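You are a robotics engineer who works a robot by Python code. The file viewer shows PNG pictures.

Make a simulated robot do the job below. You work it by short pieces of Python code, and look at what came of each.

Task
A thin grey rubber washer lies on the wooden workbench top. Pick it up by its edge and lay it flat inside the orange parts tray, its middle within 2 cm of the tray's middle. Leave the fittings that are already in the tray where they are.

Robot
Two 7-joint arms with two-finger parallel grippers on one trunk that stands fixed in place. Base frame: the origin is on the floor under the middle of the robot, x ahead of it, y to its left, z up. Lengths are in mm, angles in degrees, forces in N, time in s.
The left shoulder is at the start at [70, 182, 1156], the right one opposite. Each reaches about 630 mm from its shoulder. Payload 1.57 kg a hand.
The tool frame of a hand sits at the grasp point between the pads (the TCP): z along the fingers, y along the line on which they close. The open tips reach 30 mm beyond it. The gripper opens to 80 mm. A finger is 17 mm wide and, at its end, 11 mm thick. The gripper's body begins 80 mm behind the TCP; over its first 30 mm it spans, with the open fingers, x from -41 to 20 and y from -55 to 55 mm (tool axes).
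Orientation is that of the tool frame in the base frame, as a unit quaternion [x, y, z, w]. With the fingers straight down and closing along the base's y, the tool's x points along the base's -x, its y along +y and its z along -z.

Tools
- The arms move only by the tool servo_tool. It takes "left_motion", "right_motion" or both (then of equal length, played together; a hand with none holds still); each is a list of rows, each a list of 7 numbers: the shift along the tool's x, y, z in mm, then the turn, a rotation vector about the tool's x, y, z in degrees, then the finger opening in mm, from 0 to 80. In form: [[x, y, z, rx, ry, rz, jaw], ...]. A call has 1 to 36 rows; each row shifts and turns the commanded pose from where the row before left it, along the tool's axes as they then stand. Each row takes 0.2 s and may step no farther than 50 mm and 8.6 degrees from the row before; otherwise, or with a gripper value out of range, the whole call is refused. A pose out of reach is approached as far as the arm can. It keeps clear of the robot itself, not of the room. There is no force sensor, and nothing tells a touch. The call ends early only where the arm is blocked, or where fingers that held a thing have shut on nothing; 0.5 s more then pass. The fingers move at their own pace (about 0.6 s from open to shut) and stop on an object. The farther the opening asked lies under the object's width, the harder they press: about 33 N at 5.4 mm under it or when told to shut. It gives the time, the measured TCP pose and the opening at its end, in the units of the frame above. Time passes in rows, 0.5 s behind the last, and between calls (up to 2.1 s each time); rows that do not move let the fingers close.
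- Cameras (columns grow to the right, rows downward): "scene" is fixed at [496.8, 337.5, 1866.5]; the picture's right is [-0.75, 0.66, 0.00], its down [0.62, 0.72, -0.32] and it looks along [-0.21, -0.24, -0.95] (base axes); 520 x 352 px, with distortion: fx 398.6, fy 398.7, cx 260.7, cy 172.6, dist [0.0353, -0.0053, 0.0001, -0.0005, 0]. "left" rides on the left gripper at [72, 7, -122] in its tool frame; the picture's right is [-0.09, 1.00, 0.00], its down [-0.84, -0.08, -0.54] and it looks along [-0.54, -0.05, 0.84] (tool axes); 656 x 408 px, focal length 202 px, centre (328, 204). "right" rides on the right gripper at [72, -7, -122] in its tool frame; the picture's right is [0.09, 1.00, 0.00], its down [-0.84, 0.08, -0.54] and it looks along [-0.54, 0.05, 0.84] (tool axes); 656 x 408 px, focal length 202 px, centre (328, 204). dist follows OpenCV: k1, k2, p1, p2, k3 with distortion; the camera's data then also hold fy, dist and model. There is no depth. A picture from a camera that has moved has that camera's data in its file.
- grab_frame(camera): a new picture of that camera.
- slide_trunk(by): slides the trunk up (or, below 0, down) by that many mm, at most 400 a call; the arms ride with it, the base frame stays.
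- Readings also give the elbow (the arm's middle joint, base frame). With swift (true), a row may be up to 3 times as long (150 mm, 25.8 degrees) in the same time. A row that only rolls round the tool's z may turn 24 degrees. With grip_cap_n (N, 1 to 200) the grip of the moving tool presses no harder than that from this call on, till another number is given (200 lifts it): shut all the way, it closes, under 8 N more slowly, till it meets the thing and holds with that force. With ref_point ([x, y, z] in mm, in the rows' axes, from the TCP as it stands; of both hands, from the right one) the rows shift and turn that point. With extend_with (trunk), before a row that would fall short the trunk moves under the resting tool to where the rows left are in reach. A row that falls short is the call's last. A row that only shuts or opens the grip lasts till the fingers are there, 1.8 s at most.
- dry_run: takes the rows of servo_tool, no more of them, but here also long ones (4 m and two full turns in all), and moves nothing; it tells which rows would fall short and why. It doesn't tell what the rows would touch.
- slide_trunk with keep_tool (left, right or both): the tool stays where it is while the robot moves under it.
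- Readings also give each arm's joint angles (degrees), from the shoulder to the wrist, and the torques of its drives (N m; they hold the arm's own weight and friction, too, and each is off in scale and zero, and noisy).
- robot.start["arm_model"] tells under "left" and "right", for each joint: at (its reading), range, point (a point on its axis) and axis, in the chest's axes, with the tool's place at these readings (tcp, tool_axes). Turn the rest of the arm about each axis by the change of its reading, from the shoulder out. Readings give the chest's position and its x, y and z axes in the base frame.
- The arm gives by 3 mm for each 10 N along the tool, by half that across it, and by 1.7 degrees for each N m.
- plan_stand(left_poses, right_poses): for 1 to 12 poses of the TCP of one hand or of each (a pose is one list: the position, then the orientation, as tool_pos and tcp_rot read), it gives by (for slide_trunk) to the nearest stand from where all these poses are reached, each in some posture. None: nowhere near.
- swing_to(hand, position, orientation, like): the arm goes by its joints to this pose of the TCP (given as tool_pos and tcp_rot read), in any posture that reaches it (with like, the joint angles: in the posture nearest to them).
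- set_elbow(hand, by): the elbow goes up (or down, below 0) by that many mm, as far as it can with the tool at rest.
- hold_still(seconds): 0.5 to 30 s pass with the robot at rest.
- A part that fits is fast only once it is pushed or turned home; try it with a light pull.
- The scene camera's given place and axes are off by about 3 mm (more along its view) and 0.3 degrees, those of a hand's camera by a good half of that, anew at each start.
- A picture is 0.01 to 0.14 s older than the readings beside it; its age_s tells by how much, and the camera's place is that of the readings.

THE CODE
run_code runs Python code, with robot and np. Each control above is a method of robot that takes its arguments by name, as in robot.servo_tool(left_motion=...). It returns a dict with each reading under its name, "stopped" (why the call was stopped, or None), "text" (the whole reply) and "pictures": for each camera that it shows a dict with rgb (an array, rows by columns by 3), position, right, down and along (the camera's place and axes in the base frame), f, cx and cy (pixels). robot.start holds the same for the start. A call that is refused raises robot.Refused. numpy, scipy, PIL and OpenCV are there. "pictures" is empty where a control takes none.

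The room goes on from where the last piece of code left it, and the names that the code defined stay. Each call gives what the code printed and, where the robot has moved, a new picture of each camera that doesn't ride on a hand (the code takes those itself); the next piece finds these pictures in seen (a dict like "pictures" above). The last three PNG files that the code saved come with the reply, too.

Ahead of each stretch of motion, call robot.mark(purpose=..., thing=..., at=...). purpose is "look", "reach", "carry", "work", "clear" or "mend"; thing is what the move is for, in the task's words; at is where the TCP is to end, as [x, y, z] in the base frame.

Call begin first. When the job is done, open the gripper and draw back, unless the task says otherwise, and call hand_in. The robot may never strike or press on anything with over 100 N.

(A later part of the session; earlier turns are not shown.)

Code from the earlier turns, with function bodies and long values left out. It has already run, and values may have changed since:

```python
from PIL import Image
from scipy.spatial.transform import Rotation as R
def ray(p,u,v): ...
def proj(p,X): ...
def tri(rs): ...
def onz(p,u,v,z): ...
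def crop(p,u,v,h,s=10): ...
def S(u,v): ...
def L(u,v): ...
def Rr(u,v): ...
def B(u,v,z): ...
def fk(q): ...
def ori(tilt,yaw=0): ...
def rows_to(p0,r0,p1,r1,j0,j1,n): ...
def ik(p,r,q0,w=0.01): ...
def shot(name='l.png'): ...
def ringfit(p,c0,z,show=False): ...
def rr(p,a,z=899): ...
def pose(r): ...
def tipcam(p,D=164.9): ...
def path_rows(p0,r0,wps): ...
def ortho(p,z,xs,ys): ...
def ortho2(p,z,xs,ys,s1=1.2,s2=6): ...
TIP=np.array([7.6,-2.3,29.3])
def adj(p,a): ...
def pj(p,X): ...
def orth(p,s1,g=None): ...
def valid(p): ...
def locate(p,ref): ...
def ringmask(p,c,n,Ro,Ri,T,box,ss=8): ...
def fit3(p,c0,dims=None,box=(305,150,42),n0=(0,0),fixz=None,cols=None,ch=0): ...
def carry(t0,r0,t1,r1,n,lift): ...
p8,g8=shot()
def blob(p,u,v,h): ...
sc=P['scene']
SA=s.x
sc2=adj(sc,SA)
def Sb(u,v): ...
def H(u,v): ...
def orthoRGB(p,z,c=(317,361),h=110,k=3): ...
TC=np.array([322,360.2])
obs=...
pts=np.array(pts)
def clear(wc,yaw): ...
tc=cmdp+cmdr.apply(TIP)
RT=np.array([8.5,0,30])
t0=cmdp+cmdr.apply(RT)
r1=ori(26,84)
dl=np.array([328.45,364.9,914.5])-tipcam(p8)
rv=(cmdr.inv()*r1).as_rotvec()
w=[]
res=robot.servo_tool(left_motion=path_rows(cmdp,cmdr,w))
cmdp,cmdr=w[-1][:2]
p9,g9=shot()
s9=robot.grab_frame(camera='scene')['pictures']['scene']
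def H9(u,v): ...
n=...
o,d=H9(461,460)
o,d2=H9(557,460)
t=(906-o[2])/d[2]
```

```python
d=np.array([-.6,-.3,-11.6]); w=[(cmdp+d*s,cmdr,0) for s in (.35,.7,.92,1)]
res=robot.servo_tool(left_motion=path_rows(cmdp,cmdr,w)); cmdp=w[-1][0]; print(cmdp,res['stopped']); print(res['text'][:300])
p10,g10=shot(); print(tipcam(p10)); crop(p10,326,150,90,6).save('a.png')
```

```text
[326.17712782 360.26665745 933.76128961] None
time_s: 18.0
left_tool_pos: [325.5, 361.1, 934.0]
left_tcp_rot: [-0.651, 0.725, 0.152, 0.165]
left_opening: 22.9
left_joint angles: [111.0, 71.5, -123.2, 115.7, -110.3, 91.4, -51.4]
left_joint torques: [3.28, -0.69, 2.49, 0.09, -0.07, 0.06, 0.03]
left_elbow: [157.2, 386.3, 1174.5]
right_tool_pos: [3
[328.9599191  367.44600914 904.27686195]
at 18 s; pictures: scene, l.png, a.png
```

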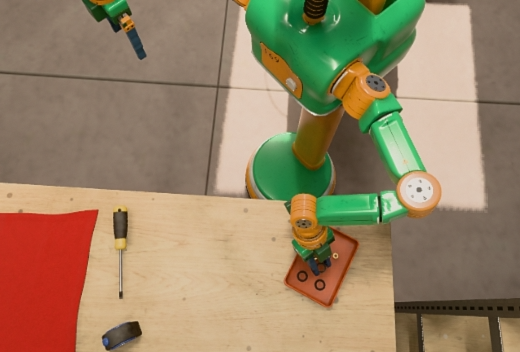

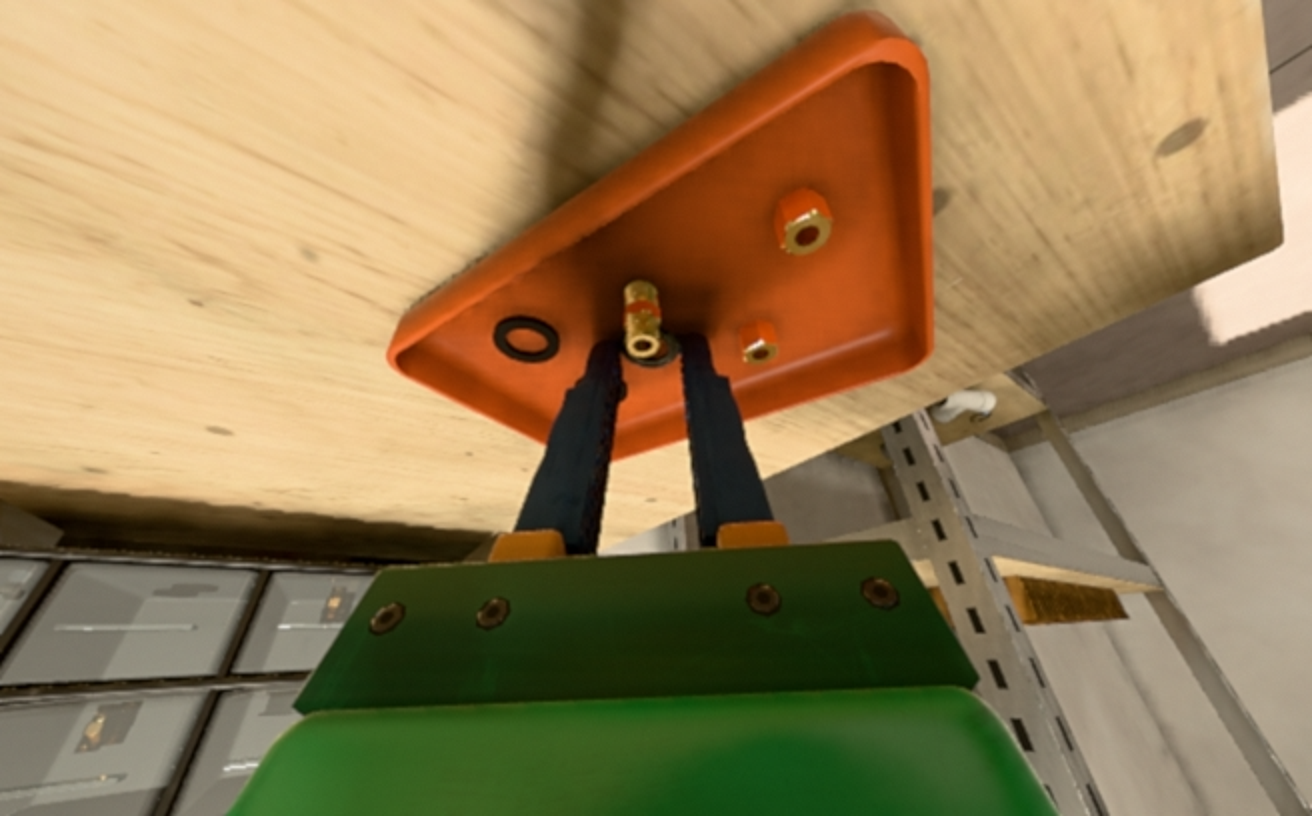

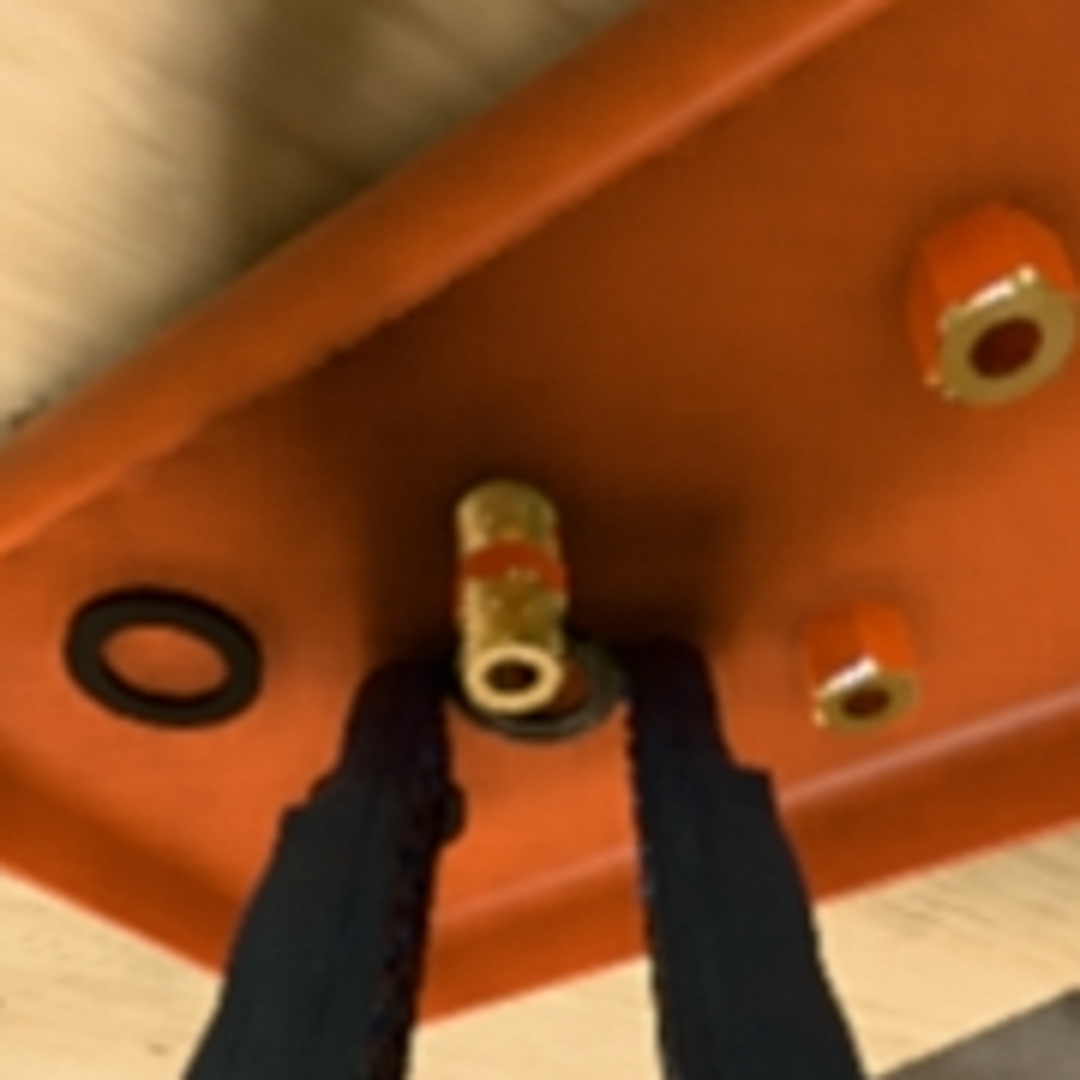

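```python
ds=[[0,0,0],[0,0,0],[0,0,4],[0,0,14],[0,0,35],[0,-3,65],[2,-15,95],[4,-30,115],[5,-36,122]]
w=[(cmdp+np.array(d,float),cmdr,j) for d,j in zip(ds,[27.5]*5+[35,50,60,60])]
rows=path_rows(cmdp,cmdr,w); dr=robot.dry_run(left_motion=rows)['text']; print(dr)
if 'every row' in dr:
    robot.mark(purpose='clear',thing='grey rubber washer',at=w[-1][0].round(1).tolist())
    res=robot.servo_tool(left_motion=rows); cmdp=w[-1][0]; print(res['stopped'],res['text'][:200])
    p11,g11=shot(); u,v=proj(p11,[325,362,903])[0]; crop(p11,u,max(v,75),75,7).save('a.png')
    s11=robot.grab_frame(camera='scene')['pictures']['scene']
    im=Image.new('RGB',(1540,770)); im.paste(crop(sc,321,263,55,7),(0,0)); im.paste(crop(s11,321,263,55,7),(770,0)); im.save('c.png')
```

```text
every row is in reach
None time_s: 20.5
left_tool_pos: [330.4, 323.7, 1056.4]
left_tcp_rot: [-0.652, 0.724, 0.151, 0.166]
left_opening: 59.9
left_joint angles: [129.3, 62.4, -113.7, 113.1, -90.0, 110.8, -52.7]
left_joint torque
at 20 s; pictures: scene, l.png, a.png, c.png
```

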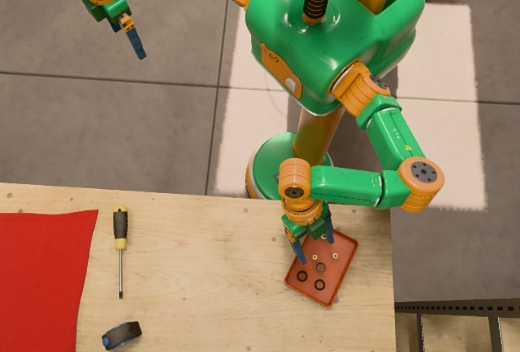

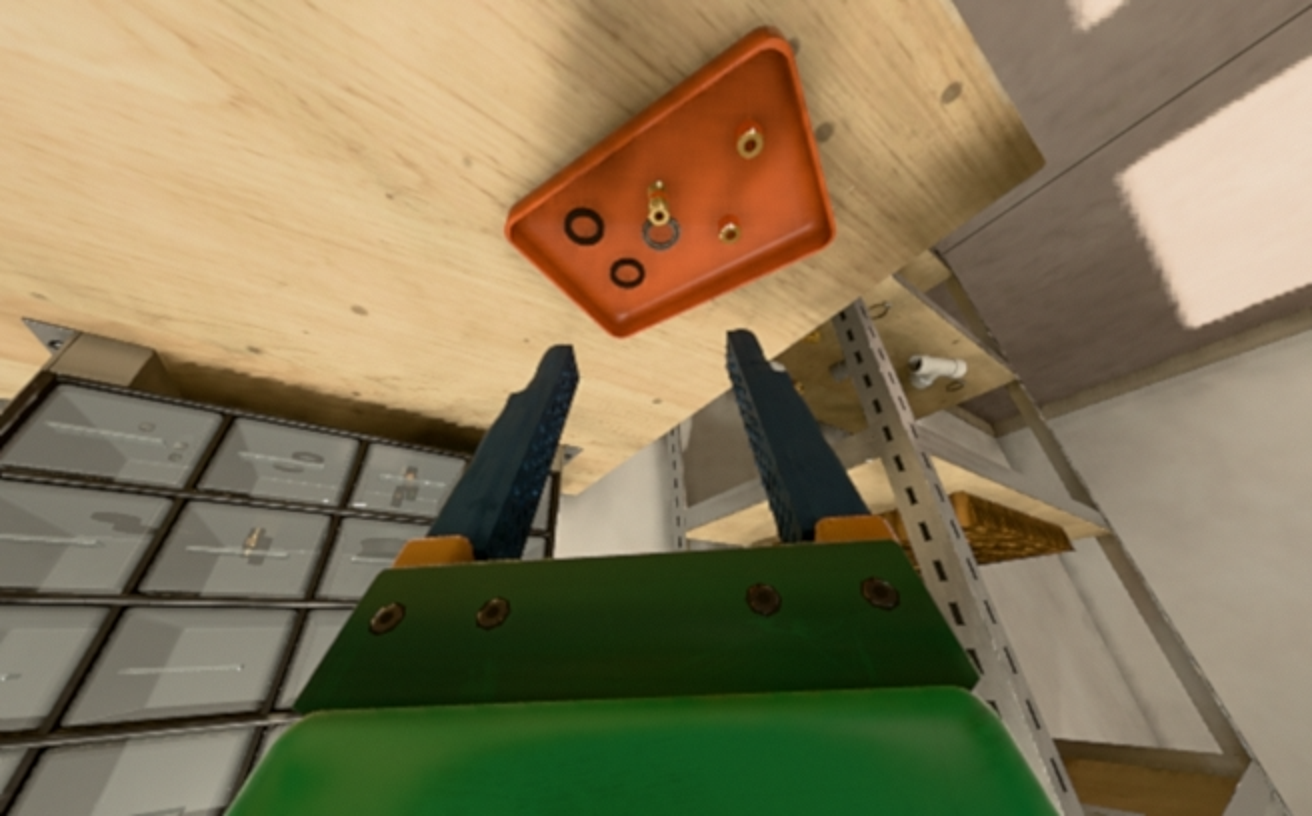

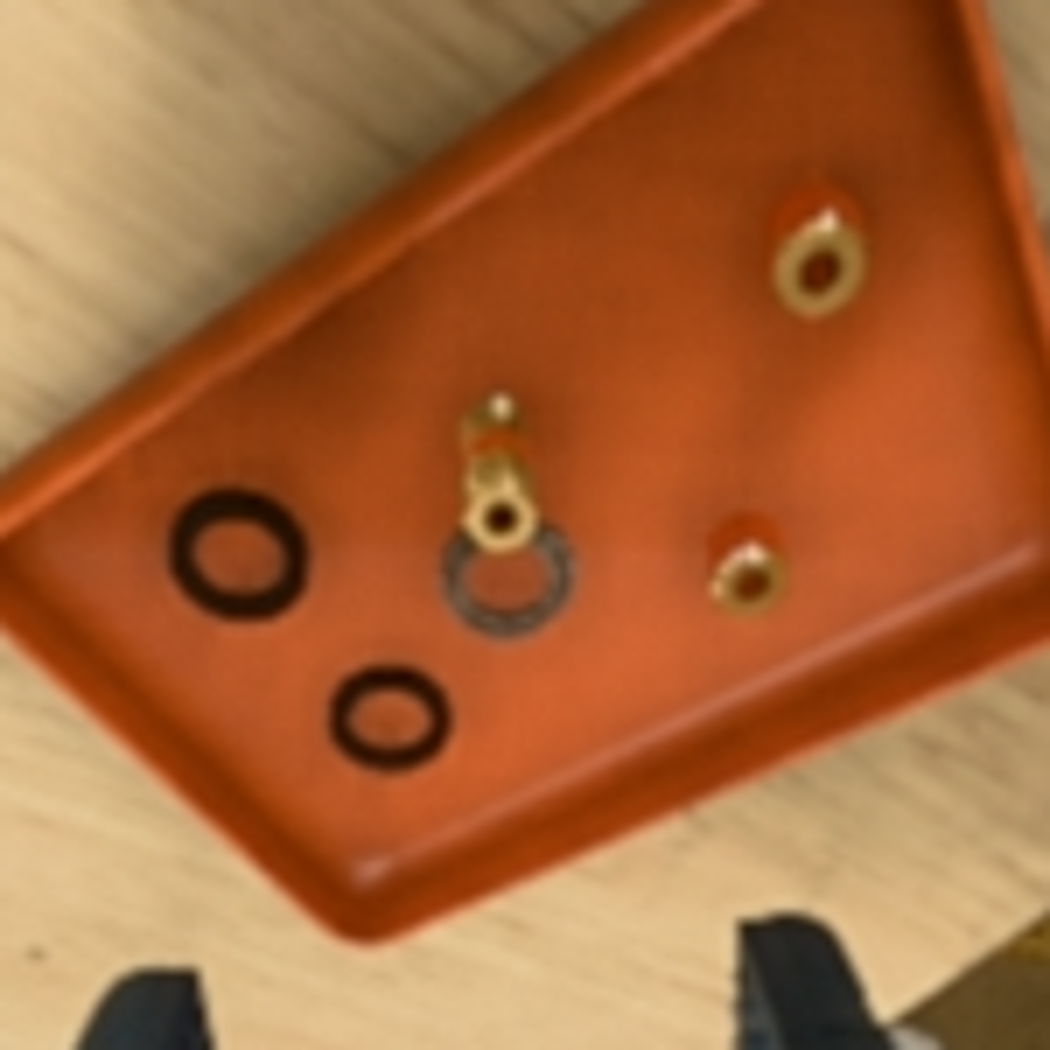

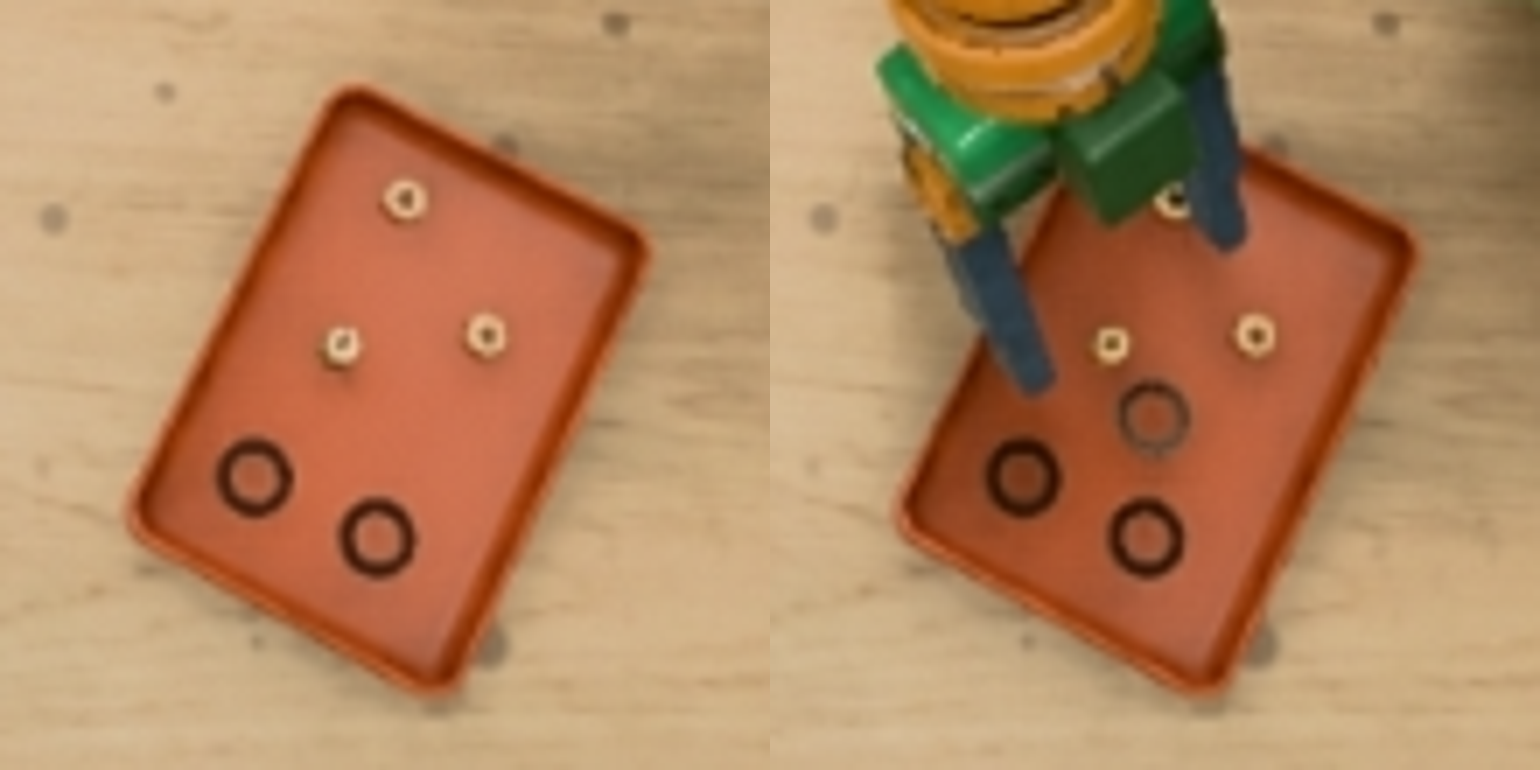

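```python
wc=onz(sc2,266+(1153-770)/7-.5,208+418/7-.5,904)
cs=np.array([onz(sc2,266+(u+.5)/9-.5,208+(v+.5)/9-.5,922) for u,v in [(440,92),(850,305),(572,910),(150,675)]])
print(wc.round(1),cs.mean(0).round(1),np.linalg.norm(wc[:2]-cs.mean(0)[:2]).round(1), tri([ray(sc2,266+383/7-.5,208+418/7-.5),ray(p11,330,115.8)]))
Image.fromarray(np.hstack([orthoRGB(adj(s11,SA),904),orthoRGB(p11,904)])).save('a.png')
```

```text
[328.9 368.4 904. ] [320.7 360.9 922. ] 11.1 (array([330.1, 368.1, 906.6]), [0.9, 0.9])
at 20 s; pictures: a.png
```

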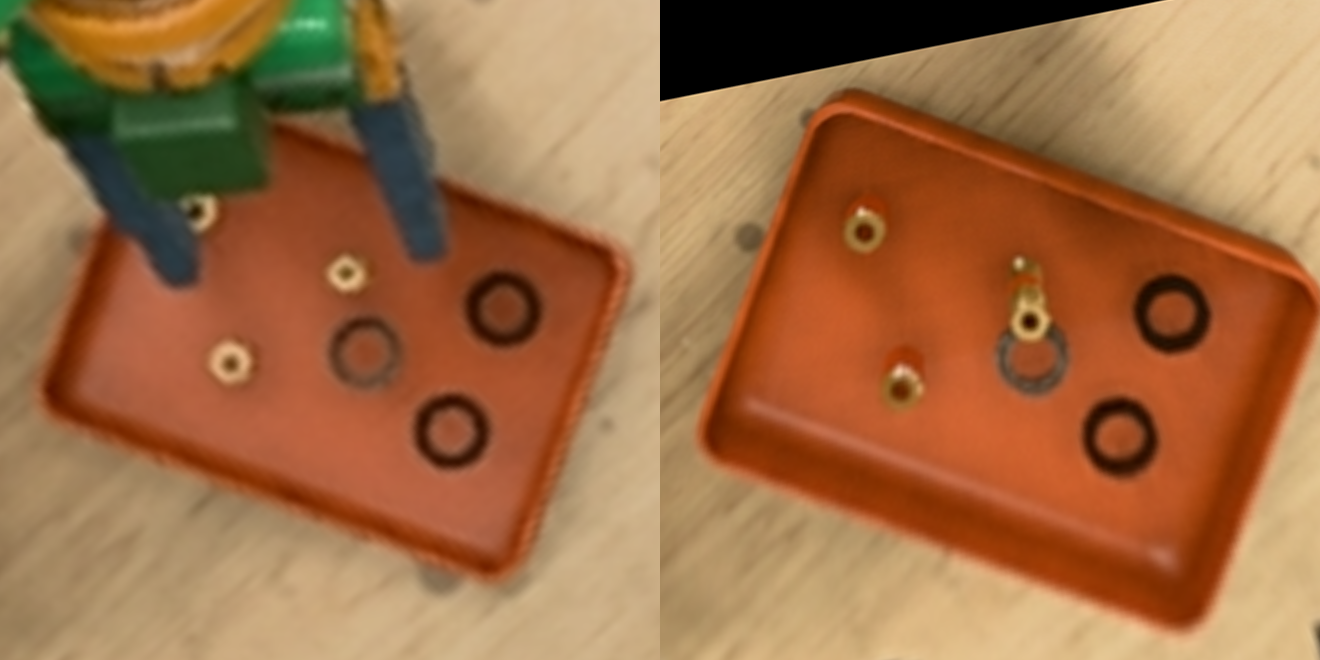

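Request:
hand_in()

```text
Handed in.
```

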